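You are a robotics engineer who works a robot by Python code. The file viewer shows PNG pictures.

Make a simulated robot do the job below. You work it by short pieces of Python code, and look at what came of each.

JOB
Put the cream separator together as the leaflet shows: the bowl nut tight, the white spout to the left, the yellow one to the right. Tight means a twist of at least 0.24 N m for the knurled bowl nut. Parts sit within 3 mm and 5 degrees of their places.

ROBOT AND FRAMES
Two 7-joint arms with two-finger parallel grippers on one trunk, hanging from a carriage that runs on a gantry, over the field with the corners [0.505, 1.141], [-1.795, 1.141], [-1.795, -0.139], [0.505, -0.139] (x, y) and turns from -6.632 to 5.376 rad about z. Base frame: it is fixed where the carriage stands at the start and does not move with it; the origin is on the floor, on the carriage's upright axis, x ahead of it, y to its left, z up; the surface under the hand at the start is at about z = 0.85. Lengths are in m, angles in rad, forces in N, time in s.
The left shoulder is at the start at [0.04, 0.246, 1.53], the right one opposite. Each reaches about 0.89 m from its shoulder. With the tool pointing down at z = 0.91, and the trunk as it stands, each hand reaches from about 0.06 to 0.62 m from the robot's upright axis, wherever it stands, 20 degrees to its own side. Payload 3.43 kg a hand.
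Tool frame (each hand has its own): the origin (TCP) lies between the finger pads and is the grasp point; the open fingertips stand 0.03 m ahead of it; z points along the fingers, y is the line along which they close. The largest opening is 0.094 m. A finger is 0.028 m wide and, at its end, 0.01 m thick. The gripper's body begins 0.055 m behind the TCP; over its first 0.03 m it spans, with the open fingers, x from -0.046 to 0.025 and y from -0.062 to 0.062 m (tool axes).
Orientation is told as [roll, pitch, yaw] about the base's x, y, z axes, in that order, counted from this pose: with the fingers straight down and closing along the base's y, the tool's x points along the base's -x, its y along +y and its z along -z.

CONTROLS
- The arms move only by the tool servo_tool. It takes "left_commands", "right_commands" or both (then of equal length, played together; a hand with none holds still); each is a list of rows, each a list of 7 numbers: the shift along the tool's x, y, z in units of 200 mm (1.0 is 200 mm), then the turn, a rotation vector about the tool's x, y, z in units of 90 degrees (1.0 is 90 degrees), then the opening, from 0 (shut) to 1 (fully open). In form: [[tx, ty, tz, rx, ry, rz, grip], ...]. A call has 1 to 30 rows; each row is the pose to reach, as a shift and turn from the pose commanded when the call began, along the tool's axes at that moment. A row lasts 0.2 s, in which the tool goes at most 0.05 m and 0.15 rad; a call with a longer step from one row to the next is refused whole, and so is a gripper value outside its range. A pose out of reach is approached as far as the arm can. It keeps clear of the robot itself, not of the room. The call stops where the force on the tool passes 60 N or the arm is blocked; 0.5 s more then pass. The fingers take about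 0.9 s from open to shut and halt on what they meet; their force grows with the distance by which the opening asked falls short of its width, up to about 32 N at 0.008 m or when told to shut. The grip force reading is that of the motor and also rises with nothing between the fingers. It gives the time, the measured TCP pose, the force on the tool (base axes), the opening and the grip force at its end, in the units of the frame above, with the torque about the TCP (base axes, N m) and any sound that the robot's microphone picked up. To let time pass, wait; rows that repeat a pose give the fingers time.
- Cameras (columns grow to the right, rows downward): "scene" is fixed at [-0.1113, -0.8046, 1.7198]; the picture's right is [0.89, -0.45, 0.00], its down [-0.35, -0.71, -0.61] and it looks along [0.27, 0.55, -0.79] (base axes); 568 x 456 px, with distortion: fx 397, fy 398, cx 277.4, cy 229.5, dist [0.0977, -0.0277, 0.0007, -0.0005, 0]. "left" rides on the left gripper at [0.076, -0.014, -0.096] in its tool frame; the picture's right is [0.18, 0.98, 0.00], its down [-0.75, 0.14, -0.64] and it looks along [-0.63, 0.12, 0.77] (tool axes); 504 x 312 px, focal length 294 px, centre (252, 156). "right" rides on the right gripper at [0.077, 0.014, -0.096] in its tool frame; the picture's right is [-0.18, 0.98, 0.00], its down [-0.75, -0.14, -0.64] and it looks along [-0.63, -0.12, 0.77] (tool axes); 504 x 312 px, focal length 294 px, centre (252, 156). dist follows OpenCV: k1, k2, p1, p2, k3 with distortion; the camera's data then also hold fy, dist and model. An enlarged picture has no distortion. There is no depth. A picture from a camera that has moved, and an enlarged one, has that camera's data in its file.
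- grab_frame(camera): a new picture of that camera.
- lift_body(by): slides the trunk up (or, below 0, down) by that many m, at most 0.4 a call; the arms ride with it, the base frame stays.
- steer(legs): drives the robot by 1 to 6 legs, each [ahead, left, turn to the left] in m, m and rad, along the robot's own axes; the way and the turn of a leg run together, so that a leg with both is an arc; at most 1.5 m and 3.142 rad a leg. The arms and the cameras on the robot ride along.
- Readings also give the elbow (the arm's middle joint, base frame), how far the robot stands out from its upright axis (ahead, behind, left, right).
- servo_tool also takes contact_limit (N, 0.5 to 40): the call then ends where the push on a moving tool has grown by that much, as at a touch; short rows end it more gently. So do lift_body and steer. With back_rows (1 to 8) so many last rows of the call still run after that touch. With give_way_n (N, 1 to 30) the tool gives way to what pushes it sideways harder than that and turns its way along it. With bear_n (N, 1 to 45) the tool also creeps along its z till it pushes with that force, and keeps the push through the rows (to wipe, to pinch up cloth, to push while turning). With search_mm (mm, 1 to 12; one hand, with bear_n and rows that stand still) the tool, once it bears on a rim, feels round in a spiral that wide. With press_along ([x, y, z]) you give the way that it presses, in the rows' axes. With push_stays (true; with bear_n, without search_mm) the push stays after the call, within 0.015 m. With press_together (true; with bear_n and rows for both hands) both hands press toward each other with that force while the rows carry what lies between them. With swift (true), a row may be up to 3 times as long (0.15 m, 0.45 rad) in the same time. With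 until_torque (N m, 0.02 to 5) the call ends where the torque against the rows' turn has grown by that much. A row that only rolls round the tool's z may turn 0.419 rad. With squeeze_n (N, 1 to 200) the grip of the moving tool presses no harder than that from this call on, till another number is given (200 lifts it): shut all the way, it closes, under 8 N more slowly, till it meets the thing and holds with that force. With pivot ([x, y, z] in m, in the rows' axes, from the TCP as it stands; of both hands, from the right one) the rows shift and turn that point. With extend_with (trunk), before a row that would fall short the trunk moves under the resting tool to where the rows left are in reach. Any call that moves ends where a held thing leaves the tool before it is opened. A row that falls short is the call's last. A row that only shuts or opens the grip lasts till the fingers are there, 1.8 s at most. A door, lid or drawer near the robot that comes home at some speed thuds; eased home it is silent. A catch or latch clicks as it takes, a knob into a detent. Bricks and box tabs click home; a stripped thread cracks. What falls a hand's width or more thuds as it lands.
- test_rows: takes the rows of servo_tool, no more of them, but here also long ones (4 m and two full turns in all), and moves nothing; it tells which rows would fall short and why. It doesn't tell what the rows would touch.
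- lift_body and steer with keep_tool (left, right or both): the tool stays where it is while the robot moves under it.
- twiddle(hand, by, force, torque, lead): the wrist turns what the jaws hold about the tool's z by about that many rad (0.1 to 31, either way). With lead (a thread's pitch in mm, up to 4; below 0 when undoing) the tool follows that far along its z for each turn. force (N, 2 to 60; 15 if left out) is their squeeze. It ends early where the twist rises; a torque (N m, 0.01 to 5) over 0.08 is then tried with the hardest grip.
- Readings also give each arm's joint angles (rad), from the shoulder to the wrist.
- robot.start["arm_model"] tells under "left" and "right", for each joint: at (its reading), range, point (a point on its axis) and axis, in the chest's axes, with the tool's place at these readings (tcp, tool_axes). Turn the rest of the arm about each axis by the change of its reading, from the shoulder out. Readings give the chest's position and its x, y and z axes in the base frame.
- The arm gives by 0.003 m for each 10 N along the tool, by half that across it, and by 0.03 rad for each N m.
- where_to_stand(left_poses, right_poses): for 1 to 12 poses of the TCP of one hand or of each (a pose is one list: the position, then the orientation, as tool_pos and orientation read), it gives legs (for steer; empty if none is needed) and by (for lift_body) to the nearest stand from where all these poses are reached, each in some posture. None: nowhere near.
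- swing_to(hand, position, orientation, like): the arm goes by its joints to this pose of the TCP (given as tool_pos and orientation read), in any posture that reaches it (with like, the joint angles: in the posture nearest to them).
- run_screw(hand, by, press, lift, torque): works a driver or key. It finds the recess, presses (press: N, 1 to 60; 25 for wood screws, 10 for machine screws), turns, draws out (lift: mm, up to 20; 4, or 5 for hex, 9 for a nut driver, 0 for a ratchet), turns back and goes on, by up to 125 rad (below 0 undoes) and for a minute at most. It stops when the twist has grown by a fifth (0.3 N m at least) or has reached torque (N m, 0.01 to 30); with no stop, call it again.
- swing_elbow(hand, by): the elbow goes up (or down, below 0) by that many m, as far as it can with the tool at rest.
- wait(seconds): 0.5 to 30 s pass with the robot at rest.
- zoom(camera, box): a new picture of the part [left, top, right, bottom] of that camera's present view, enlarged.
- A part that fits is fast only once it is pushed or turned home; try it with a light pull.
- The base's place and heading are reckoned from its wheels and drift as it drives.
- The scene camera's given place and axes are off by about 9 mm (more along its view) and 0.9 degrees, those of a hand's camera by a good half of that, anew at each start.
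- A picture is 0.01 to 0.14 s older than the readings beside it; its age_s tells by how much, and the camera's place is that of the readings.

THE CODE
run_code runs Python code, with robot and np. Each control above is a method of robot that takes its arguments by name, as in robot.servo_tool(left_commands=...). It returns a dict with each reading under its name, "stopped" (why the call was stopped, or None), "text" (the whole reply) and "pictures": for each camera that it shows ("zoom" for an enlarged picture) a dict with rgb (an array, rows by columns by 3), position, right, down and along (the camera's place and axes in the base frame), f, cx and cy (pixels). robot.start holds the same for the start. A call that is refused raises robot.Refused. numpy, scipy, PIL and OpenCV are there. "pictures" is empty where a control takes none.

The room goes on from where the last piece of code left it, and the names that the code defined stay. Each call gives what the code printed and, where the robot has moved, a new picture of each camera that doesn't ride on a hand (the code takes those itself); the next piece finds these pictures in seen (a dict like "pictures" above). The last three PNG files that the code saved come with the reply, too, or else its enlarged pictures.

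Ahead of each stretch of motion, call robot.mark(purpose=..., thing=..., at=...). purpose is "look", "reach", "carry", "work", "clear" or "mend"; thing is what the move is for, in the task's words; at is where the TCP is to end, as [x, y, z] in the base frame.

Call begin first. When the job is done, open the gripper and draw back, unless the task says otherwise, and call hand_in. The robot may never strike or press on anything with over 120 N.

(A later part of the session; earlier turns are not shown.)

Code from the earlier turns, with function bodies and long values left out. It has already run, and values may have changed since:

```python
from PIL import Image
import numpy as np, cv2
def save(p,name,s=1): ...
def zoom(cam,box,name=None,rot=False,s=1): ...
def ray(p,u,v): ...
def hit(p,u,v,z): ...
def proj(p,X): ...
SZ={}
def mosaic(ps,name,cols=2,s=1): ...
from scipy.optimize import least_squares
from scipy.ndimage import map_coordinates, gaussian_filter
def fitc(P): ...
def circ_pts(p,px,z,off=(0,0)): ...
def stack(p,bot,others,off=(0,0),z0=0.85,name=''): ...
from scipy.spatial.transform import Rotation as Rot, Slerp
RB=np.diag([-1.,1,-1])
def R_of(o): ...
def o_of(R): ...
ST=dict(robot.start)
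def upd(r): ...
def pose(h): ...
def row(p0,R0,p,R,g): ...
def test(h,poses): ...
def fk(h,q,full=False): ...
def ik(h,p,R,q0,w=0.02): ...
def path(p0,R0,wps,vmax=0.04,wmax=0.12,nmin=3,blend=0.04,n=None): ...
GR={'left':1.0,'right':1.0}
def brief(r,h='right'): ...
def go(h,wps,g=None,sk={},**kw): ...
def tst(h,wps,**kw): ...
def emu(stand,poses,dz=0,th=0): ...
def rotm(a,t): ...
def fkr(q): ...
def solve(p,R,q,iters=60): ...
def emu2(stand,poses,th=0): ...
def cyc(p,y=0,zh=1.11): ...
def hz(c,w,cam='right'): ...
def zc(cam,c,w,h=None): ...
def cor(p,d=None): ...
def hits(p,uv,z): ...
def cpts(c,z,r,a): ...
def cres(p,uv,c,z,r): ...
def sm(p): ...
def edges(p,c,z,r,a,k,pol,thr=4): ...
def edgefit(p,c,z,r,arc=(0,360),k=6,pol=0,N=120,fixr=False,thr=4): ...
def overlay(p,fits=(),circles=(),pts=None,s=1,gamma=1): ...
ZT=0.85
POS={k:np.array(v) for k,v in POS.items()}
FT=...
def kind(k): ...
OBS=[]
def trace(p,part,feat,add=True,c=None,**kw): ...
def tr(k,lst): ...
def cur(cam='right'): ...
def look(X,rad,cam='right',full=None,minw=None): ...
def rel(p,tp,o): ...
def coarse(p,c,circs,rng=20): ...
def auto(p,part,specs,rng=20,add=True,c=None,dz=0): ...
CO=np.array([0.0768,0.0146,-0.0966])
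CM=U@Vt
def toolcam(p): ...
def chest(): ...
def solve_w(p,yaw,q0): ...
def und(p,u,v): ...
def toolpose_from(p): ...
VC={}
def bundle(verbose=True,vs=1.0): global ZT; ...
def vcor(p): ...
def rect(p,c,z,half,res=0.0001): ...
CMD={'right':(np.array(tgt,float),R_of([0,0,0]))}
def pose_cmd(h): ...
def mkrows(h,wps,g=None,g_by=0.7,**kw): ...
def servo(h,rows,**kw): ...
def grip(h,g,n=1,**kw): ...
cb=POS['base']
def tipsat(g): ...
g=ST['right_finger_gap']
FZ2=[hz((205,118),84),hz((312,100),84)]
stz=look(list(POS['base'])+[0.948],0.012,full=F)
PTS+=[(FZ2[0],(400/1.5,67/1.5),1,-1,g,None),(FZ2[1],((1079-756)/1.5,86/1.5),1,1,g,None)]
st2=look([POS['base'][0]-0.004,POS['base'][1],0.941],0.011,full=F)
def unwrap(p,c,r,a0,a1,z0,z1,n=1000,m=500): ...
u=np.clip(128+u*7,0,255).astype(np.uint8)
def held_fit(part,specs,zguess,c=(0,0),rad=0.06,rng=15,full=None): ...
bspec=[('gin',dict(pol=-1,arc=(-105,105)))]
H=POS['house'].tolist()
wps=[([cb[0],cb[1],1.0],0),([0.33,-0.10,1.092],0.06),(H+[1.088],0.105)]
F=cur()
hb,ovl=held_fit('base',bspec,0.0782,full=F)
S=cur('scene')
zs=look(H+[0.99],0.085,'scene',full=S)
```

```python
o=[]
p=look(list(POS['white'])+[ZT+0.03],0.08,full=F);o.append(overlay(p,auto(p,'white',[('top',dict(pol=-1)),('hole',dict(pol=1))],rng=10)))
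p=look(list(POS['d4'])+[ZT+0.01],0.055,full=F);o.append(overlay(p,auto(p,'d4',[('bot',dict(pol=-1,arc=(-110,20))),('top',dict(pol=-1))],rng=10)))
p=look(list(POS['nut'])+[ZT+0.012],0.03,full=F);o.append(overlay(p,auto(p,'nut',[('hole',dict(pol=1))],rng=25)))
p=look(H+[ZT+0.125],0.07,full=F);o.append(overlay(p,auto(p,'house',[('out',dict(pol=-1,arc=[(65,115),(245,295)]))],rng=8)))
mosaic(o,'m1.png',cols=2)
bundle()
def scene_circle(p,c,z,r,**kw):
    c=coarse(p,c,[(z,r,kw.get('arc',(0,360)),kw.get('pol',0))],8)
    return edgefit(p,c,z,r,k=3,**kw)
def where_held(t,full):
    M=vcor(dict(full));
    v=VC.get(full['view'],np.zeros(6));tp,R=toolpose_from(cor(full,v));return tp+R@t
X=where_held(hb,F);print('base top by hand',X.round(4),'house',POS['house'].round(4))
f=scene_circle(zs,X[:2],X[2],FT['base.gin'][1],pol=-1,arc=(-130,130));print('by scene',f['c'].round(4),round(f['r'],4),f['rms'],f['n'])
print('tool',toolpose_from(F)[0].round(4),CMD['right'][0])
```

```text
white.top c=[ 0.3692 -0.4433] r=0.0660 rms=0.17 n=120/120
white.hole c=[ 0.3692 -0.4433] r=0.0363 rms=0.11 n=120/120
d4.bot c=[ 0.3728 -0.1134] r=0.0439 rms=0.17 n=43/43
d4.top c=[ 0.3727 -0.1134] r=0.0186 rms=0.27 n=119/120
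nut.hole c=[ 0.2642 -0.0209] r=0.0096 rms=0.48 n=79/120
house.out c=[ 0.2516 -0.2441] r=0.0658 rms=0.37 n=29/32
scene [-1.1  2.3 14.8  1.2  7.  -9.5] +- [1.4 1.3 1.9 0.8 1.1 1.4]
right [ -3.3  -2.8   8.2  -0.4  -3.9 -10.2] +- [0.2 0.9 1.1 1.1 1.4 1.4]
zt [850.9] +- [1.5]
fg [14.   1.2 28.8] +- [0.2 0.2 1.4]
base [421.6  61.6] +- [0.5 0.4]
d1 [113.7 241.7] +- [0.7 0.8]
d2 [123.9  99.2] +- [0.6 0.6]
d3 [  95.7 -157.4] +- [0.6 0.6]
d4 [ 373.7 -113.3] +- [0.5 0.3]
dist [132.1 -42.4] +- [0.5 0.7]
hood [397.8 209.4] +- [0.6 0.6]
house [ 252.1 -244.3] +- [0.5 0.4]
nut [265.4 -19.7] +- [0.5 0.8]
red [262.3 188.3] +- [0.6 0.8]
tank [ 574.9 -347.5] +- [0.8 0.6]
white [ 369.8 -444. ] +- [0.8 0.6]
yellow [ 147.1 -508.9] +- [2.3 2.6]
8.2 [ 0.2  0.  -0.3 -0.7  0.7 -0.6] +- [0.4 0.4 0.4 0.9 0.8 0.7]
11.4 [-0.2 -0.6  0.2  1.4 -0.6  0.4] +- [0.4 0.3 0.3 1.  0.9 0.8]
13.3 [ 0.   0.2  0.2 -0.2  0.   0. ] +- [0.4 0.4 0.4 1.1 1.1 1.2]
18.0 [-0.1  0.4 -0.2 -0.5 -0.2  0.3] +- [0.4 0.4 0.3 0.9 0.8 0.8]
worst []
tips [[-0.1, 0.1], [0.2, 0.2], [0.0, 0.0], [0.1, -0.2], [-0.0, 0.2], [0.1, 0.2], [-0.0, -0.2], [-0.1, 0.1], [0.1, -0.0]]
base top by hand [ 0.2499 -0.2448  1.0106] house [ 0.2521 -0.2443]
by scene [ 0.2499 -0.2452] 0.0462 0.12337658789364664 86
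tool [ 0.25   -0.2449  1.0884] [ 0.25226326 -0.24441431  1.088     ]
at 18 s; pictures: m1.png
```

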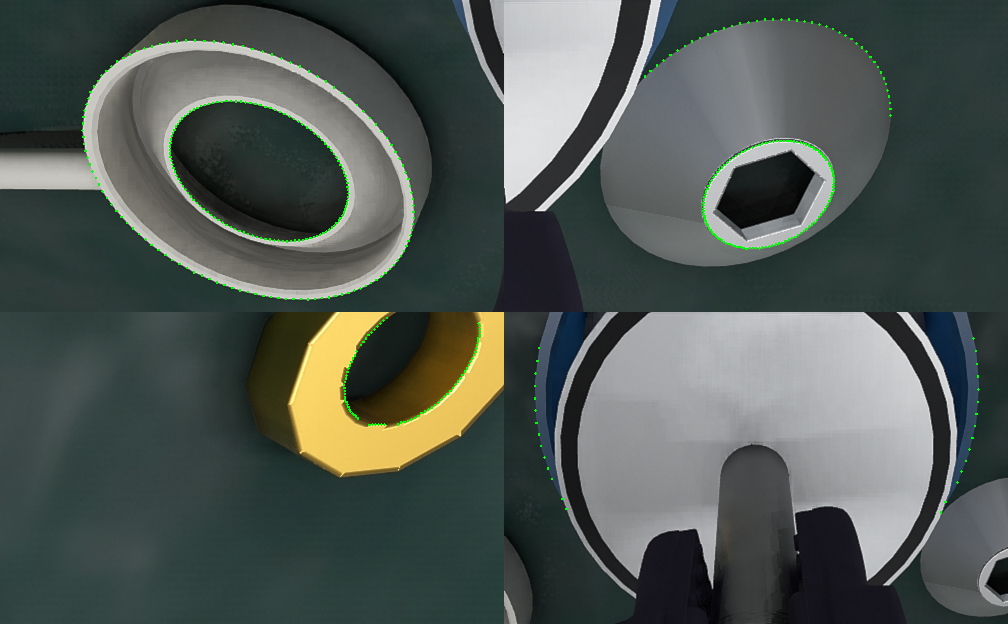

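```python
def shift(d,dyaw=0,g=None,sk={},via=None,**kw):
    p0,R0=pose_cmd('right');R=Rot.from_euler('z',dyaw).as_matrix()@R0
    w=[(p0+np.array(d),R)]
    if via is not None: w=[(p0+np.array(via),R)]+w
    return go('right',w,g=g,sk=sk,**kw)
shift([0.0022,0.0007,-0.045],via=[0.0022,0.0007,-0.015],vmax=0.015)
F=cur();S=cur('scene');zs=look(H+[0.97],0.075,'scene',full=S)
X=where_held(hb,F);print('by hand',X.round(4),'house',POS['house'].round(4))
f=scene_circle(zs,X[:2],X[2],FT['base.gin'][1],pol=-1,arc=[(50,130),(230,310)]);print('by scene',f['c'].round(4),round(f['r'],4),f['rms'],f['n'])
p=look(H+[ZT+0.125],0.07,full=F);fs=auto(p,'house',[('out',dict(pol=-1,arc=[(65,140),(220,295)]))],rng=8,add=False)
mosaic([overlay(zs,[f]),overlay(p,fs)],'m1.png')
```

```text
t 20.4 stop: None | right [0.2544, -0.2441, 1.043] [-0.001, 0.001, 0.107] F [0.6, -0.5, -3.7] M [0.01, 0.0, -0.05] gap 0.0177 gf 31.9
    ["right joints allow a turn about the tool's z of: [1.571, -4.538]"]
by hand [ 0.2537 -0.2432  0.9646] house [ 0.2521 -0.2443]
by scene [ 0.2537 -0.2449] 0.0462 0.12464910255122917 52
house.out c=[ 0.252 -0.243] r=0.0661 rms=0.22 n=39/50
at 20 s; pictures: scene, m1.png
```

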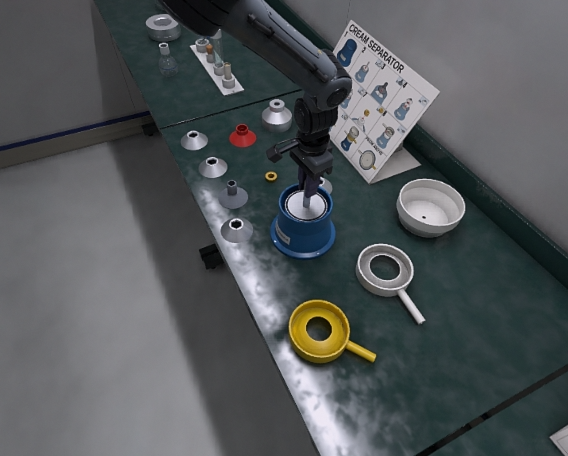

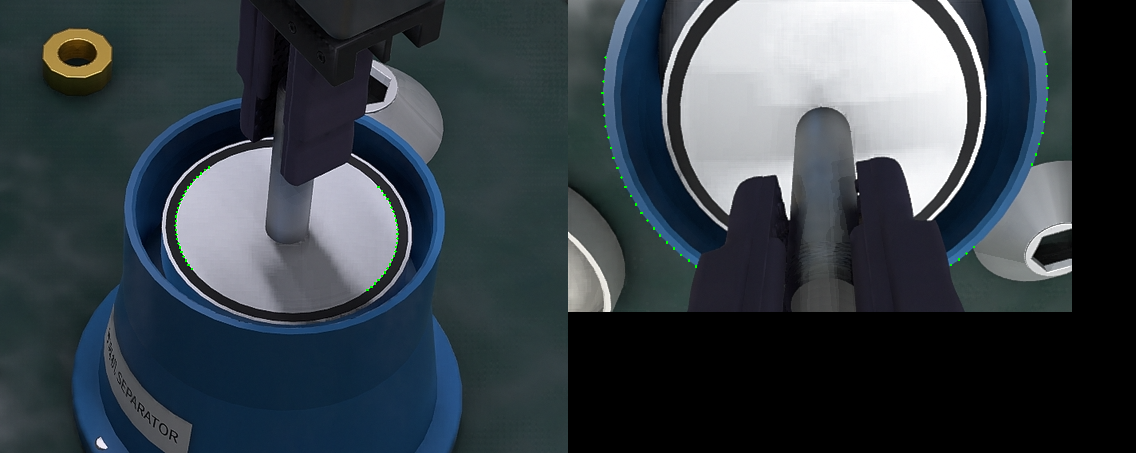

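```python
shift([-0.0018,0.0002,-0.021],via=[-0.0018,0.0002,-0.003],vmax=0.002,blend=0.002,sk=dict(contact_limit=4))
F=cur();print(toolpose_from(F)[0].round(4))
```

```text
t 23.7 stop: stopped in row 14 (right hand): the force on the tool changed by as much as was asked; the commanded pose now lies on the row's line, as far along as the tool got | right [0.2523, -0.2437, 1.0253] [-0.001, 0.001, 0.107] F [-0.3, -0.4, -2.8] M [-0.02, 0.05, 0.02] gap 0.0177 gf 32.0
    ["right joints allow a turn about the tool's z of: [1.571, -4.538]", "stopped in row 14 (right hand): the force on the tool changed by as much as was asked; the commanded pose now lies on the row's line, as far along as the tool got"]
[ 0.2534 -0.2429  1.026 ]
at 24 s; pictures: scene
```

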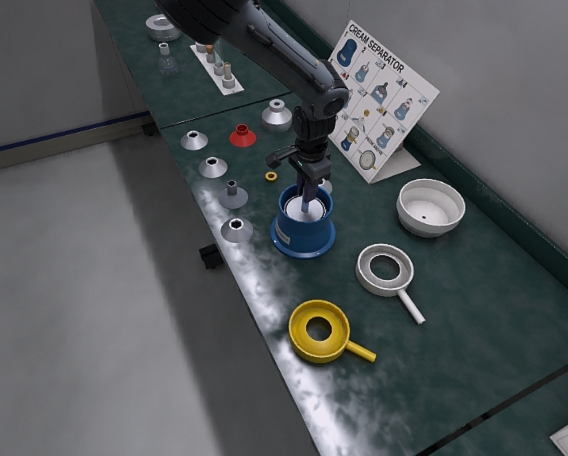

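```python
robot.mark(purpose='work',thing='bowl base',at=H+[1.0245])
grip('right',0.0,n=5,bear_n=6)
F=cur();print(toolpose_from(F)[0].round(4))
hb2,_=held_fit('base',bspec,0.0782,full=F)
p=look(H+[ZT+0.125],0.07,full=F);fs=auto(p,'house',[('out',dict(pol=-1,arc=[(65,140),(220,295)]))],rng=8,add=True)
p2=look(list(POS['white'])+[ZT+0.03],0.08,full=F);auto(p2,'white',[('top',dict(pol=-1)),('hole',dict(pol=1))],rng=10)
p2=look(list(POS['d4'])+[ZT+0.01],0.055,full=F);fs2=auto(p2,'d4',[('top',dict(pol=-1))],rng=10)
bundle(0)
X=where_held(hb2,F);print('base top',X.round(4),'above table',round(X[2]-ZT,4),'expected',round(FT['house.wash'][0]+FT['base.gin'][0],4),POS['house'].round(4))
mosaic([overlay(p,fs),overlay(p2,fs2)],'m1.png')
```

```text
t 24.9 stop: None | right [0.2526, -0.244, 1.0254] [0.001, 0.006, 0.11] F [-1.2, 1.8, 3.5] M [0.08, 0.08, -0.02] gap 0.0177 gf 31.8
    ["right joints allow a turn about the tool's z of: [1.571, -4.538]"]
[ 0.2528 -0.2441  1.0256]
held base tool xyz [ 0.32  0.1  78.25] rms 0.22 [(48, 70, [0.3, 0.1], np.float64(46.15))]
house.out c=[ 0.2529 -0.2445] r=0.0664 rms=0.19 n=36/50
white.top c=[ 0.3709 -0.4447] r=0.0663 rms=0.23 n=119/120
white.hole c=[ 0.3708 -0.4447] r=0.0365 rms=0.12 n=120/120
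d4.top c=[ 0.3749 -0.1129] r=0.0189 rms=0.52 n=115/120
base top [ 0.2521 -0.2437  0.9468] above table 0.0958 expected 0.0953 [ 0.2522 -0.2444]
at 25 s; pictures: scene, m1.png
```

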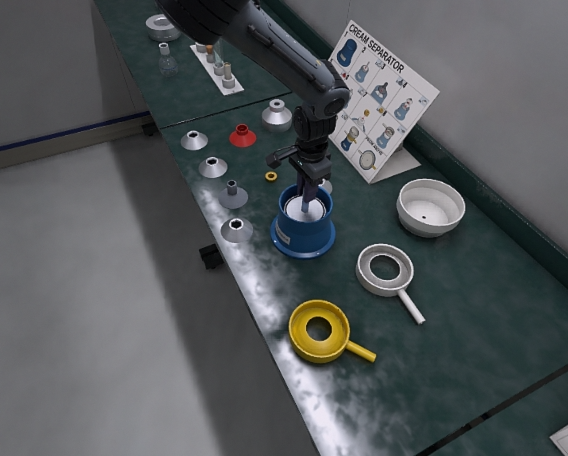

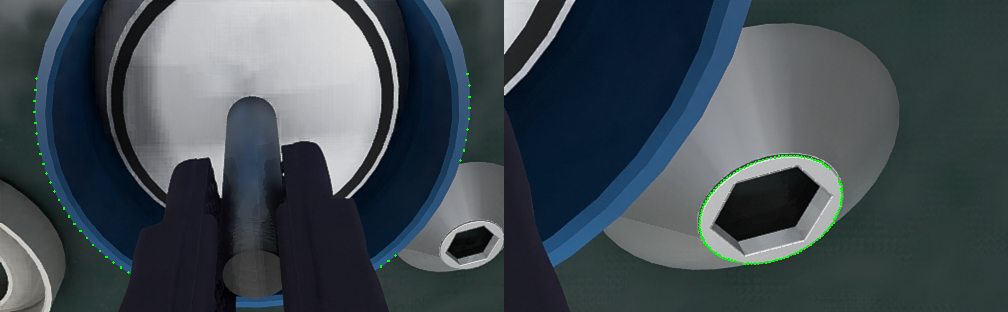

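```python
def line_edges(p,pc,P,Nw,k,pol,thr=3):
    im=sm(p);q=proj(pc,P)
    Tw=np.c_[-Nw[:,1],Nw[:,0],np.zeros(len(P))]
    t=proj(pc,P+Tw*1e-4)-q;t/=np.linalg.norm(t,axis=1)[:,None]
    n=np.c_[t[:,1],-t[:,0]];n*=np.sign((n*(proj(pc,P+np.c_[Nw,np.zeros(len(P))]*1e-4)-q)).sum(1))[:,None]
    s=np.arange(-k-1,k+1.01,0.25)
    X=q[:,0,None]+n[:,0,None]*s-0.5;Y=q[:,1,None]+n[:,1,None]*s-0.5
    ok=(X.min(1)>1)&(Y.min(1)>1)&(X.max(1)<im.shape[1]-2)&(Y.max(1)<im.shape[0]-2)
    V=np.stack([map_coordinates(im[...,ch],[Y,X],order=1,mode='nearest') for ch in range(3)],-1)
    G=V[:,8:]-V[:,:-8];ss=s[4:-4];g=np.linalg.norm(G,axis=2)/np.sqrt(3)
    if pol: g=g*(np.sign(G.sum(2))==pol)
    i=g.argmax(1);gm=g.max(1);ok&=(gm>thr)&(i>0)&(i<len(ss)-1)
    return q+n*ss[i][:,None],ok,gm
def hexpts(c,z,ap,phi,sides,m=12,n=6):
    a=np.repeat(phi+np.array(sides)*2*np.pi/n,m);t=np.tile(np.linspace(-0.75,0.75,m),len(sides))*ap*np.tan(np.pi/n)
    Nw=np.c_[np.cos(a),np.sin(a)]
    return np.c_[c[0]+ap*Nw[:,0]-t*Nw[:,1],c[1]+ap*Nw[:,1]+t*Nw[:,0],np.full(len(a),z)],Nw,a
def hexfit(p,c,z,ap,pol=1,which=None,pc=None,k=3,n=6,fixc=False):
    """phi = direction of a flat's normal. which(angle rel. to camera, deg)->bool"""
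    pc=pc or vcor(p);c=np.array(c[:2],float);a0=np.arctan2(*(pc['position'][:2]-c)[::-1]);best=None
    def sides(phi): return [i for i in range(n) if which is None or which(abs(np.degrees((phi+i*2*np.pi/n-a0+np.pi)%(2*np.pi)-np.pi)))]
    for phi in np.radians(np.arange(0,360/n,1.5)):
        P,Nw,a=hexpts(c,z,ap,phi,sides(phi),n=n);uv,ok,gm=line_edges(p,pc,P,Nw,k,pol)
        sc=np.sqrt(gm*ok).mean()
        if best is None or sc>best[0]:best=(sc,phi)
    x=np.r_[c,ap,best[1]];sd=sides(x[3]);c0=c.copy()
    for kk in(k*2,k,2):
        P,Nw,a=hexpts(x[:2],z,x[2],x[3],sd,n=n);uv,ok,gm=line_edges(p,pc,P,Nw,kk,pol);Q=hits(pc,uv[ok],z)[:,:2];da=a[ok]-x[3]
        s=least_squares(lambda y:np.r_[((Q[:,0]-y[0])*np.cos(da+y[3])+(Q[:,1]-y[1])*np.sin(da+y[3])-y[2])*1e3,(y[:2]-c0)*(3e4 if fixc else 3e2)],x,loss='cauchy',f_scale=0.15,x_scale=[1e-3,1e-3,1e-3,0.05]);x=s.x
    return dict(c=x[:2],ap=x[2],phi=np.degrees(x[3])%(360/n),uv=uv[ok],n=int(ok.sum()),rms=float(np.median(np.abs(s.fun[:-2]))))
HEX={};o=[]
for k in('d1','d2','d3','d4'):
    f=hexfit(SZ[k],POS[k],ZT+FT['disc.top'][0],0.0135);HEX[k]=f['phi'];print(k,(f['c']-POS[k]).round(4),round(f['ap']*2000,2),round(f['phi'],1),f['n'],round(f['rms'],3));o.append(overlay(SZ[k],[f]))
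f=hexfit(p2,POS['d4'],ZT+FT['disc.top'][0],0.0135);print('d4 hand',(f['c']-POS['d4']).round(4),round(f['ap']*2000,2),round(f['phi'],1),f['n'],round(f['rms'],3));o.append(overlay(p2,[f]))
mosaic(o,'m1.png',cols=3,s=0.9)
mosaic([rect(SZ['dist'],POS['dist'],ZT+h,0.025,0.0001) for h in(0.0587,0.055,0.027)]+[rect(SZ['red'],POS['red'],ZT+0.026,0.025,0.0001)],'m2.png',cols=2)
```

```text
d1 [ 0. -0.] 27.3 51.8 69 0.114
d2 [ 0.0001 -0.    ] 27.53 28.9 72 0.109
d3 [0.0001 0.    ] 27.82 38.8 72 0.074
d4 [-0.0001 -0.0001] 27.36 17.2 64 0.056
d4 hand [0.0001 0.    ] 27.4 17.4 72 0.076
at 25 s; pictures: m1.png, m2.png
```

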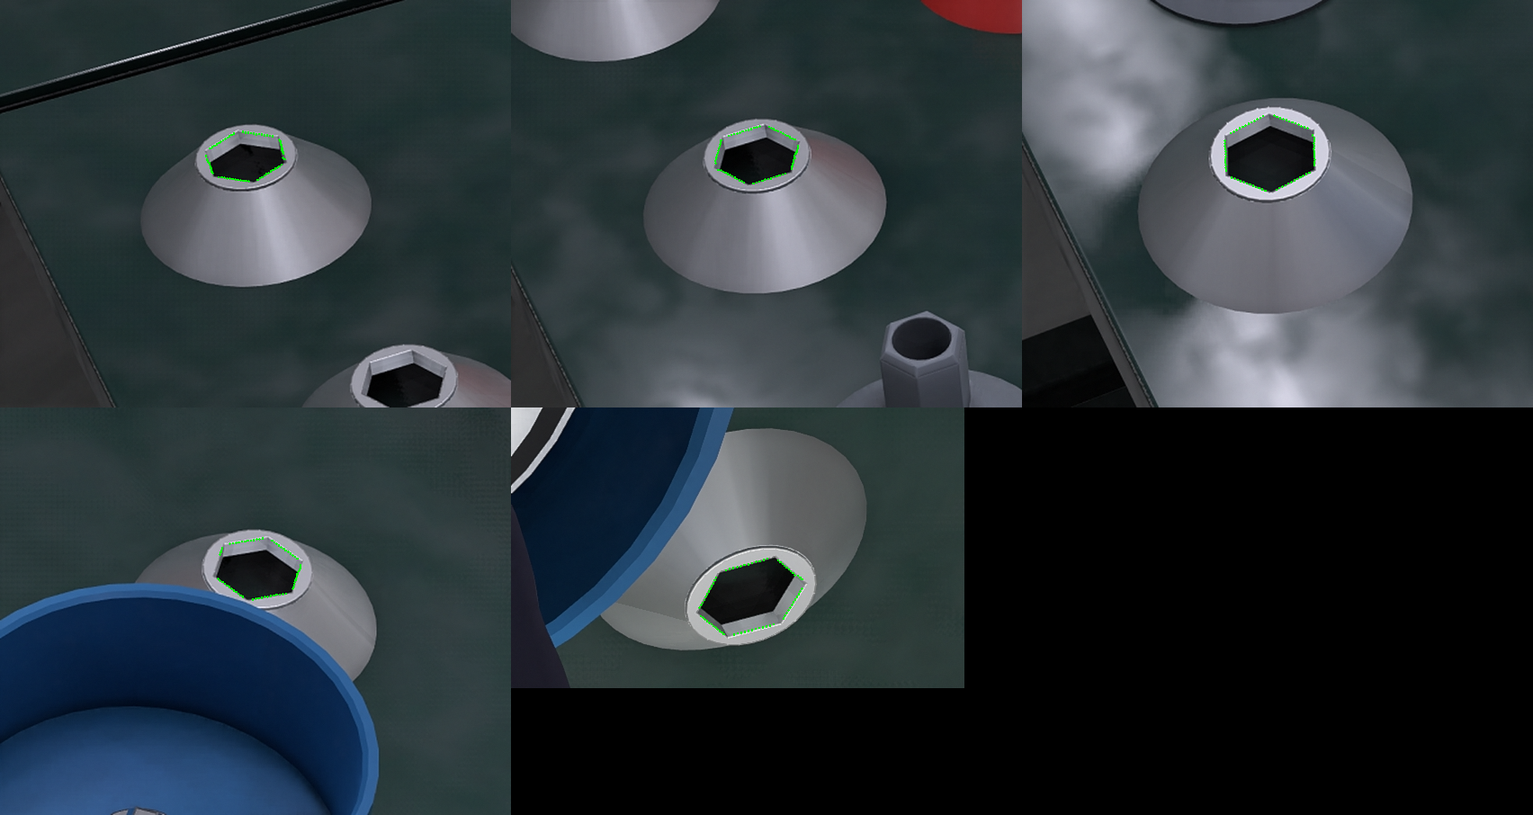

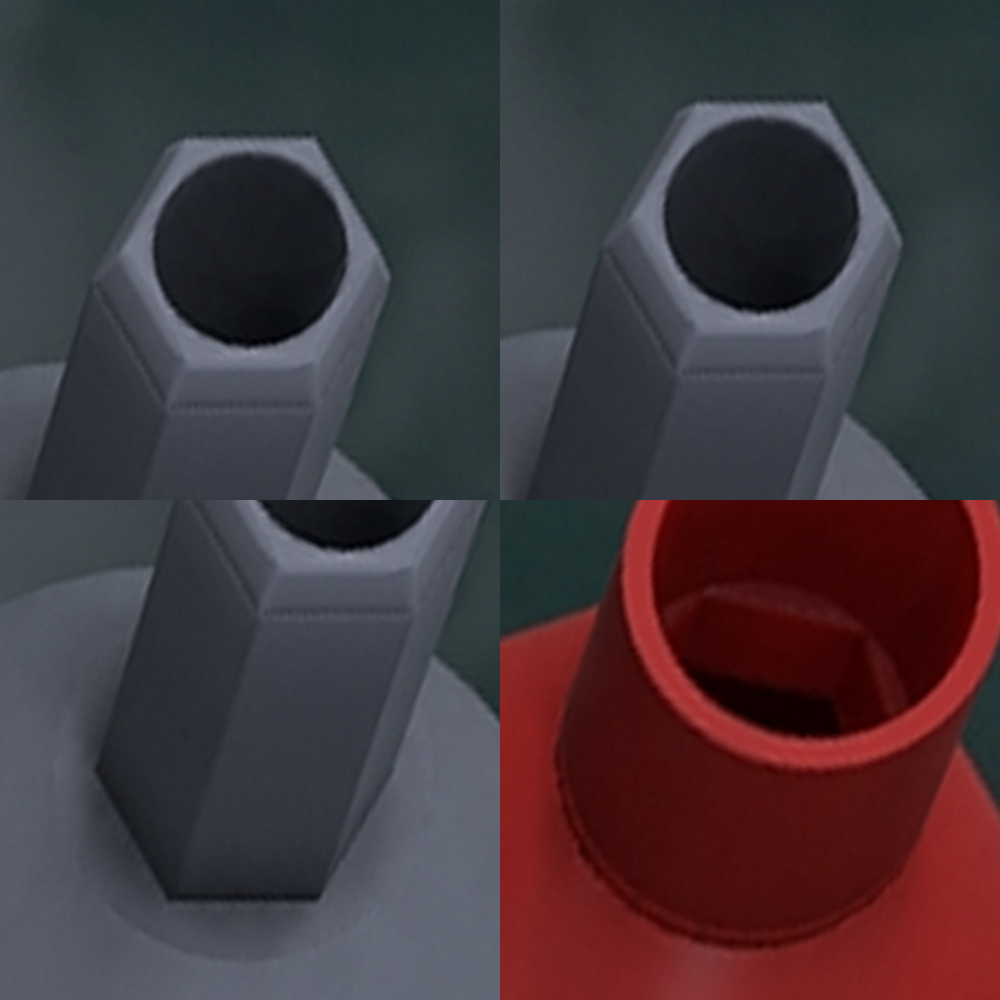

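```python
def servo(h,rows,**kw):
    p0,R0=pose_cmd(h)
    r=robot.servo_tool(**{h+'_commands':rows},**kw);upd(r);GR[h]=rows[-1][6];brief(r,h)
    A=np.array([[0]*7]+list(rows),float)
    pm,Rm=pose(h);l=A[-1]
    if r['stopped']:
        t=np.linspace(0,len(A)-1,40*len(A));I=np.stack([np.interp(t,np.arange(len(A)),A[:,k]) for k in range(7)],1)
        m=np.array(row(p0,R0,pm,Rm,0));e=np.linalg.norm((I[:,:3]-m[:3])*0.2,axis=1)**2+np.linalg.norm((I[:,3:6]-m[3:6])*np.pi/2*0.1,axis=1)**2
        l=I[e.argmin()]
    p=p0+R0@l[:3]*0.2;R=R0@Rot.from_rotvec(l[3:6]*np.pi/2).as_matrix()
    if 'bear_n' in kw: p[2]=pm[2]
    if 'search_mm' in kw or 'give_way_n' in kw: p=pm.copy()
    if np.linalg.norm(pm-p)>0.004 or Rot.from_matrix(R.T@Rm).magnitude()>0.03:
        print('!! command tracking lost',p.round(4));CMD[h]=None
    else: CMD[h]=(p,R)
    return r
def brief(r,h='right'):
    print('t',r.get('clock'),'|',r.get(h+'_tool_pos'),r.get(h+'_orientation'),'F',r.get(h+'_force'),'M',r.get(h+'_moment'),'gap',r.get(h+'_finger_gap'),'gf',r.get(h+'_grasp_force'),'q',np.round(r.get(h+'_joint angles'),2).tolist())
    ex=[l for l in r['text'].split('\n') if not l.startswith(('left_','right_','clock','trunk','robot x','stands','chest','right joints allow'))]
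    if ex: print('   ',ex)
CMD['right']=(np.array([0.25266,-0.24351,1.0255]),R_of([0,0,0.105]))
H=POS['house'].tolist();cd=POS['dist'].tolist()
wps=[(H+[1.075],0.1),([0.185,-0.13,1.07],0.05),(cd+[0.99],0.01),(cd+[0.916],0.01)]
n,t=tst('right',wps,vmax=0.035);print(n,t)
if t.startswith('every'):
    robot.mark(purpose='clear',thing='bowl base',at=H+[1.075])
    grip('right',0.55)
    robot.mark(purpose='reach',thing='distributor',at=cd+[0.916])
    go('right',wps,vmax=0.035)
    F=cur();save(F,'R1.png',2);print(toolpose_from(F)[0].round(4))
```

```text
15 every row is in reach
t 27.0 | [0.2517, -0.2433, 1.0245] [0.001, 0.006, 0.11] F [-0.1, -0.5, -0.6] M [0.03, 0.0, -0.02] gap 0.0516 gf 0.1 q [0.24, 1.26, -1.0, 1.46, -0.81, -0.23, 1.47]
t 30.4 | [0.1331, -0.0411, 0.9136] [-0.001, 0.002, 0.011] F [-0.3, 0.2, -0.3] M [0.04, -0.01, -0.01] gap 0.0516 gf 0.1 q [0.03, 0.95, -1.18, 1.59, -0.44, -0.64, 1.6]
[ 0.1313 -0.0418  0.914 ]
at 30 s; pictures: scene, R1.png
```

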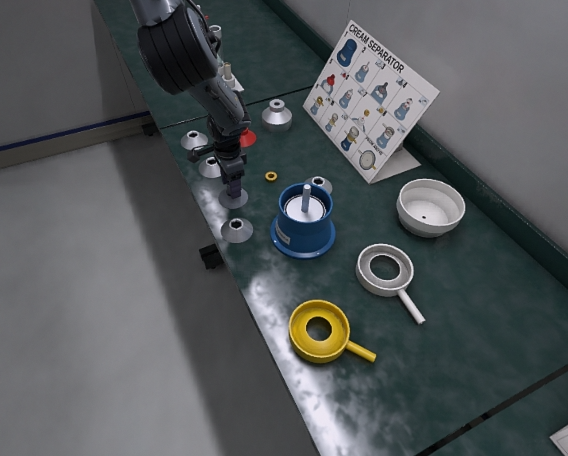

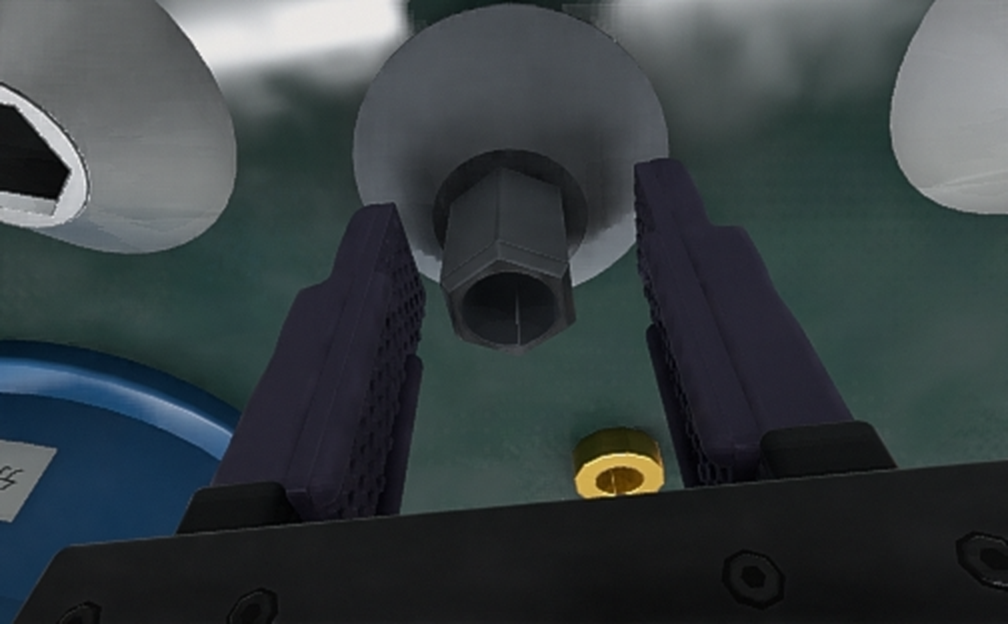

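```python
dspec=[('bot',dict(arc=(-95,95))),('hole',dict(pol=1,thr=2))]
p=look(cd+[ZT+0.02],0.052,full=F);fs=auto(p,'dist',dspec,rng=10)
p3=look(list(POS['d3'])+[ZT+0.01],0.05,full=F);f3=auto(p3,'d3',[('bot',dict(arc=(-100,100)))],rng=10)
p4=look(list(POS['d2'])+[ZT+0.01],0.05,full=F);f4=auto(p4,'d2',[('bot',dict(arc=(-100,100)))],rng=10)
bundle(0)
S=cur('scene');zs=look(H+[1.03],0.02,'scene',full=S,minw=50)
f=scene_circle(zs,H,0.9468+0.0835,0.0075,pol=0);print('stud top',f['c'].round(4),round(f['r'],4),f['n'],POS['house'].round(4))
zb=look(H+[0.96],0.07,'scene',full=S)
fb=scene_circle(zb,H,0.9468,FT['base.gin'][1],pol=-1,arc=[(60,160),(200,300)]);print('base top',fb['c'].round(4),round(fb['r'],4),fb['n'])
mosaic([overlay(p,fs),overlay(p3,f3),overlay(zs,[f]),overlay(zb,[fb])],'m1.png')
hd,_=held_fit('dist',dspec,0.063,full=F)
```

```text
dist.bot c=[ 0.1323 -0.0447] r=0.0436 rms=0.34 n=47/63
dist.hole c=[ 0.1329 -0.0448] r=0.0098 rms=0.42 n=111/120
d3.bot c=[ 0.0954 -0.1578] r=0.0440 rms=0.17 n=37/66
d2.bot c=[0.1235 0.0991] r=0.0441 rms=0.16 n=32/66
stud top [ 0.252  -0.2443] 0.0074 98 [ 0.2522 -0.2444]
base top [ 0.2519 -0.2443] 0.0462 66
held dist tool xyz [ 4.000e-02 -2.750e+00  6.035e+01] rms 0.58 [(38, 63, [-1.0, -3.3], np.float64(43.42)), (68, 120, [-2.3, -3.1], np.float64(10.05))]
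at 30 s; pictures: m1.png
```

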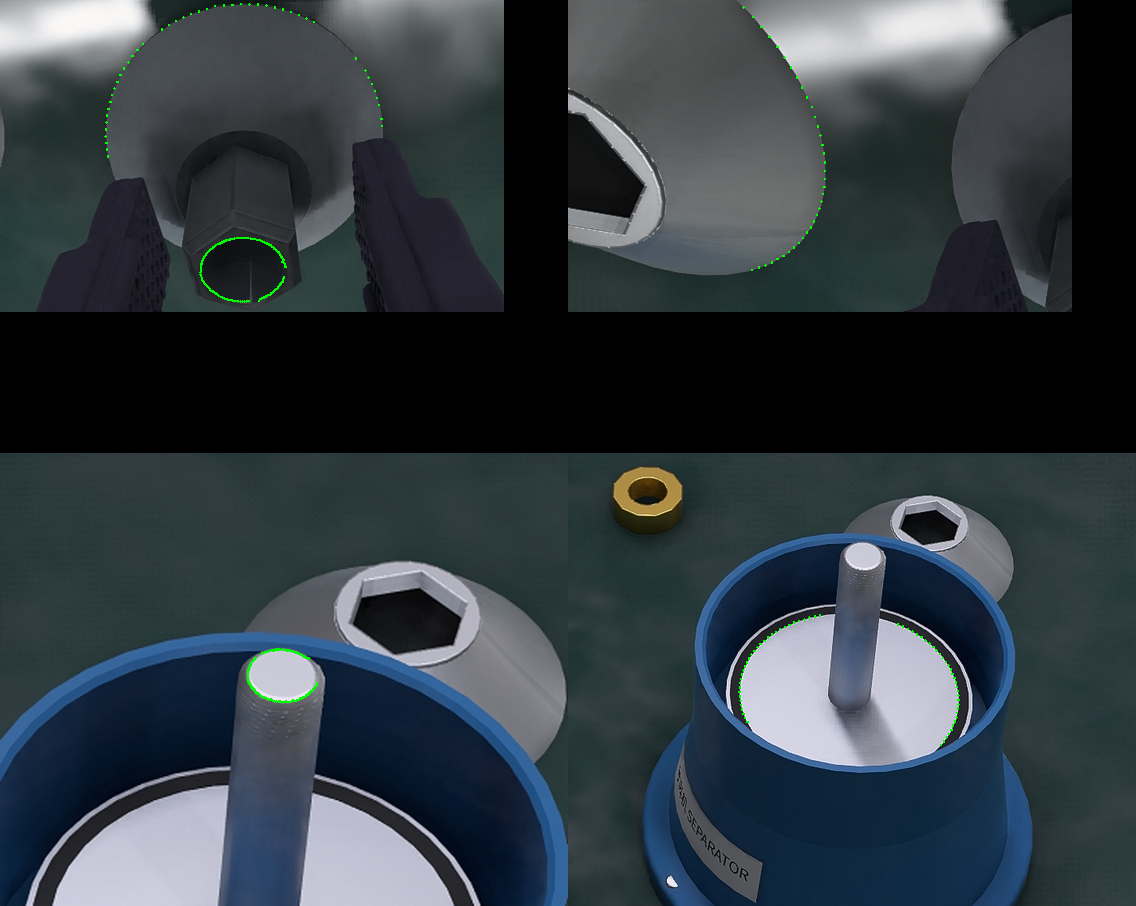

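```python
for o_ in OBS:
    if o_['feat']=='dist.bot': o_['feat']='dist.rim'
FT['dist.rim']=[0.003,0.0431];FT.pop('dist.bot')
bundle(2)
dspec=[('rim',dict(arc=(-95,95))),('hole',dict(pol=1,thr=2))]
hd,_=held_fit('dist',dspec,0.060,c=(0,-0.003),full=F)
```

```text
scene [-0.6  2.  14.6  0.9  6.6 -9.8] +- [1.2 1.2 1.7 0.7 0.9 1.1]
right [ -3.2  -2.8   8.3  -0.2  -4.3 -11. ] +- [0.2 0.9 1.1 1.  1.1 1.1]
zt [851.1] +- [1.5]
fg [14.   1.2 28.9] +- [0.2 0.2 1.4]
base [421.5  61.5] +- [0.5 0.4]
d1 [113.5 241.4] +- [0.6 0.6]
d2 [123.7  98.9] +- [0.5 0.5]
d3 [  95.7 -157.7] +- [0.4 0.4]
d4 [ 373.7 -113.4] +- [0.4 0.3]
dist [131.5 -44.5] +- [0.4 0.4]
hood [397.6 209.2] +- [0.5 0.5]
house [ 252.2 -244.4] +- [0.4 0.3]
nut [265.4 -20. ] +- [0.5 0.7]
red [262.1 188. ] +- [0.6 0.8]
tank [ 575.  -347.5] +- [0.7 0.5]
white [ 369.9 -444.1] +- [0.6 0.5]
yellow [ 147.3 -509. ] +- [2.3 2.5]
base.gin [16.7 46.2] +- [0.3 0.1]
base.top [16.6 52. ] +- [0.4 0.1]
disc.bot [ 0.5 44. ] +- [0.3 0.1]
disc.top [26.3 18.7] +- [0.3 0. ]
dist.hole [60.6  9.6] +- [0.4 0.1]
dist.rim [ 2.5 43. ] +- [0.4 0.1]
hood.bot [ 0.5 49.8] +- [0.3 0.2]
hood.hole [76.7  9.7] +- [0.4 0. ]
hood.top [76.7 24. ] +- [0.4 0.1]
house.out [125.3  66. ] +- [0.4 0.1]
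house.wash [78.5 15.8] +- [0.4 0.1]
nut.hole [11.1  9.7] +- [0.8 0. ]
red.bot [ 0.5 44. ] +- [0.4 0.1]
red.top [40.5 19. ] +- [0.4 0.1]
tank.top [74.8 82.1] +- [0.5 0.1]
white.hole [29.9 36.3] +- [0.5 0.1]
white.top [36.9 66.1] +- [0.5 0.1]
yellow.hole [23.3 28.6] +- [7.1 0.3]
yellow.top [30.5 66.5] +- [7.  0.6]
8.2 [ 0.2  0.2 -0.3 -0.9  1.1 -0.5] +- [0.3 0.4 0.3 0.8 0.7 0.6]
11.4 [-0.3 -0.6  0.1  1.3 -0.6  0.3] +- [0.4 0.3 0.3 0.9 0.9 0.7]
13.3 [-0.1  0.2  0.  -0.2 -0.1 -0. ] +- [0.3 0.3 0.3 1.1 1.1 1.2]
18.0 [-0.2  0.6 -0.3 -0.7  0.2  0.4] +- [0.3 0.3 0.3 0.9 0.7 0.6]
24.9 [ 0.2 -0.4  0.3  0.7 -0.6 -0.1] +- [0.3 0.3 0.3 0.9 0.7 0.6]
30.4 [ 0.1  0.1  0.2 -0.3 -0.  -0.2] +- [0.4 0.3 0.3 1.1 1.  0.7]
worst []
tips [[-0.1, 0.0], [0.2, 0.1], [0.0, 0.1], [0.1, -0.2], [-0.0, 0.2], [0.1, 0.2], [-0.0, -0.1], [-0.1, 0.0], [0.1, -0.0]]
held dist tool xyz [ 0.07 -2.72 60.09] rms 0.42 [(50, 63, [0.1, -2.8], np.float64(42.96)), (80, 120, [0.1, -2.7], np.float64(9.68))]
at 30 s; pictures: 231_zoom.png
```

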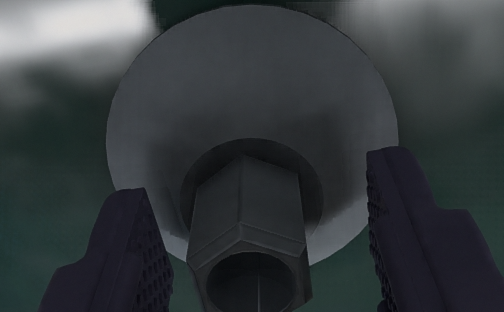

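```python
robot.mark(purpose='reach',thing='distributor',at=[cd[0],cd[1]-0.0027,0.915])
servo('right',[[0,-0.0015/0.2,0,0,0,0,0.45],[0,-0.0027/0.2,0,0,0,0,0.36],[0,-0.0027/0.2,0,0,0,0,0.0]],squeeze_n=20)
F=cur();hd,ovl=held_fit('dist',dspec,0.060,full=F)
if abs(ST['right_finger_gap']-0.025)<0.003:
    p0=CMD['right'][0];H=POS['house'].tolist()
    wps=[([p0[0],p0[1],1.0],0.01),([0.185,-0.135,1.112],0.0),(H+[1.115],0),(H+[1.10],0)]
    n,t=tst('right',wps,vmax=0.035);print(n,t)
    robot.mark(purpose='carry',thing='distributor',at=H+[1.01])
    go('right',wps,vmax=0.033,blend=0.03)
    F=cur();save(F,'R1.png',2)
    hd,ovl=held_fit('dist',dspec,0.060,full=F)
    S=cur('scene');zs=look(H+[1.05],0.06,'scene',full=S);save(zs,'z1.png',2)
```

```text
t 32.1 | [0.1309, -0.0445, 0.9148] [-0.001, 0.004, 0.011] F [-0.4, 0.1, 4.0] M [0.06, 0.05, -0.01] gap 0.0256 gf 19.3 q [0.03, 0.96, -1.17, 1.59, -0.44, -0.63, 1.6]
held dist tool xyz [4.500e-01 1.000e-02 6.124e+01] rms 0.55 [(50, 63, [1.0, 0.1], np.float64(42.69)), (50, 120, [1.6, 0.2], np.float64(9.34))]
14 every row is in reach
t 35.4 | [0.2524, -0.244, 1.097] [0.001, 0.001, 0.002] F [-0.2, 0.3, -1.4] M [0.0, 0.02, -0.02] gap 0.0253 gf 18.6 q [0.18, 1.42, -0.87, 1.68, -0.9, -0.21, 1.69]
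held dist tool xyz [5.700e-01 6.000e-02 6.116e+01] rms 0.59 [(51, 63, [1.2, 0.1], np.float64(42.64)), (73, 120, [1.6, 0.2], np.float64(9.35))]
at 35 s; pictures: scene, R1.png, z1.png
```

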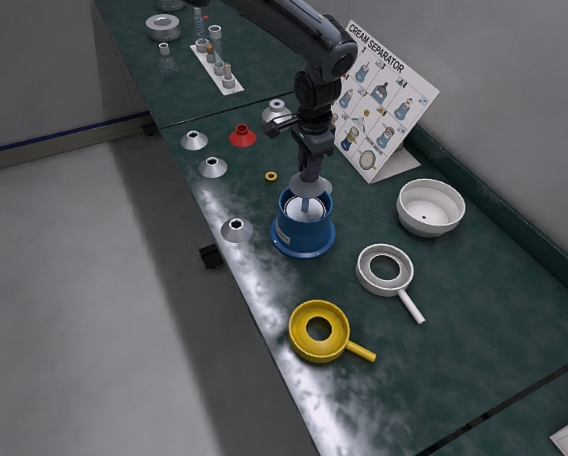

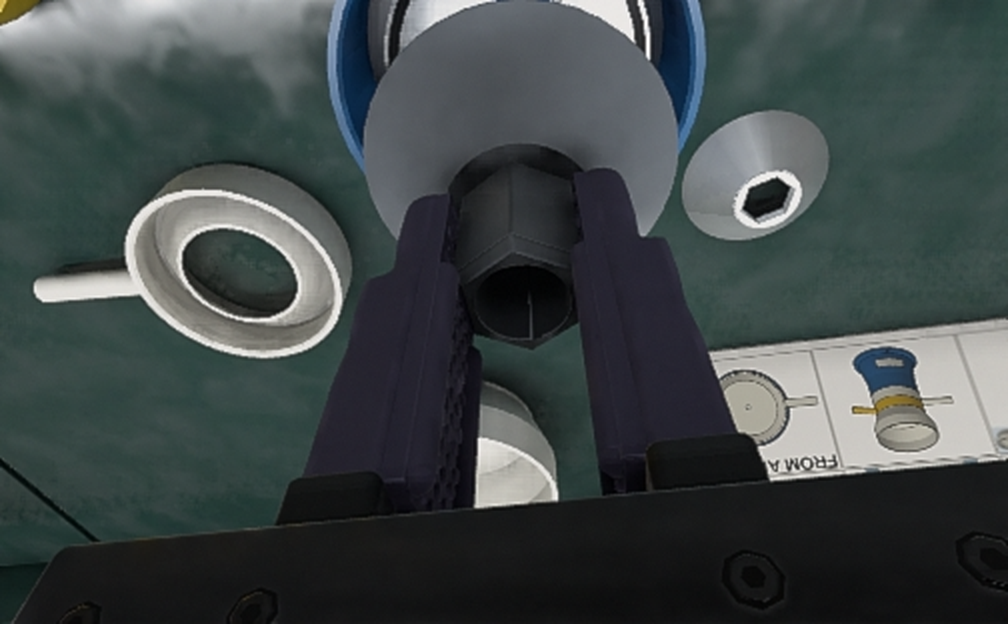

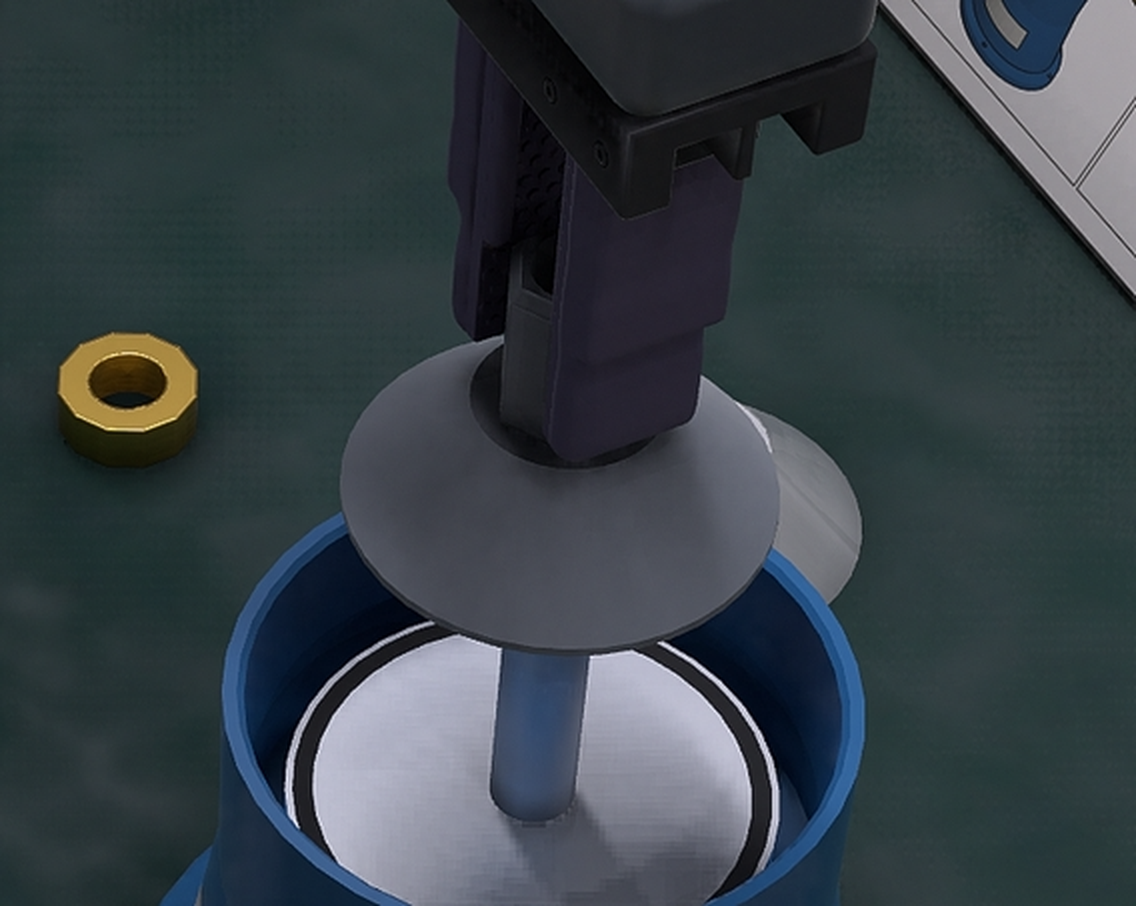

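```python
def hand_check(F,extra=True):
    """house rim + white spout in this view -> per-view pose correction"""
    p=look(H+[ZT+0.125],0.07,full=F);fs=auto(p,'house',[('out',dict(pol=-1,arc=[(65,120),(240,295)]))],rng=8,add=True)
    if extra:
        p2=look(list(POS['white'])+[ZT+0.03],0.08,full=F);auto(p2,'white',[('top',dict(pol=-1)),('hole',dict(pol=1))],rng=10)
    bundle(0)
    return overlay(p,fs)
ovh=hand_check(F)
X=where_held(hd,F);print('by hand',X.round(4),'house',POS['house'].round(4))
f=scene_circle(zs,X[:2],X[2],FT['dist.rim'][1],arc=[(55,125),(235,305)]);print('by scene',f['c'].round(4),round(f['r'],4),f['rms'],f['n'])
mosaic([overlay(zs,[f]),ovl,ovh],'m1.png');print(CMD['right'][0])
```

```text
house.out c=[ 0.2514 -0.2432] r=0.0660 rms=0.29 n=33/36
white.top c=[ 0.3689 -0.4427] r=0.0660 rms=0.14 n=120/120
white.hole c=[ 0.3689 -0.4427] r=0.0363 rms=0.10 n=120/120
by hand [ 0.2514 -0.2431  1.0368] house [ 0.252  -0.2441]
by scene [ 0.2514 -0.2436] 0.0431 0.3459917816911835 46
[ 0.25215048 -0.24439478  1.1       ]
at 35 s; pictures: m1.png
```

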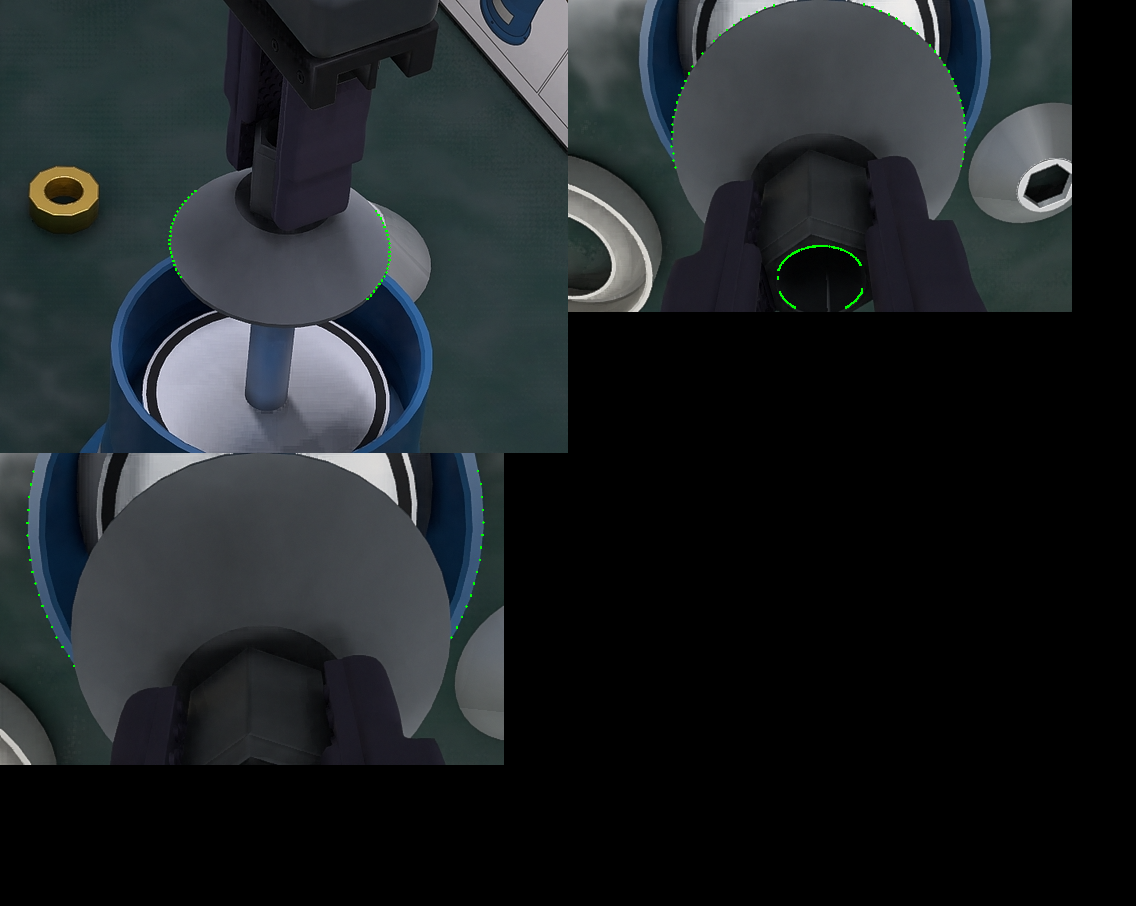

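```python
shift([0.0004,-0.0003,-0.093],via=[0.0004,-0.0003,-0.004],vmax=0.005,blend=0.002,sk=dict(contact_limit=4))
F=cur();print(toolpose_from(F)[0].round(4),CMD['right'][0].round(4))
hd,ovl=held_fit('dist',dspec[:1],0.061,full=F);X=where_held(hd,F);print(X.round(4),'expected rim z',0.9468+0.0025)
save(F,'R1.png',2)
```

```text
t 40.2 | [0.2532, -0.2432, 1.0081] [0.001, 0.001, 0.002] F [0.2, -0.2, 1.2] M [-0.04, 0.03, 0.0] gap 0.0253 gf 18.9 q [0.22, 1.22, -0.98, 1.41, -0.8, -0.23, 1.53]
    ["stopped in row 21 (right hand): the force on the tool changed by as much as was asked; the commanded pose now lies on the row's line, as far along as the tool got"]
[ 0.2529 -0.2447  1.01  ] [ 0.2526 -0.2447  1.0081]
held dist tool xyz [ 5.300e-01 -1.000e-02  6.157e+01] rms 0.38 [(54, 63, [0.8, 0.0], np.float64(42.81))]
[ 0.2523 -0.2447  0.9485] expected rim z 0.9492999999999999
at 40 s; pictures: scene, R1.png
```

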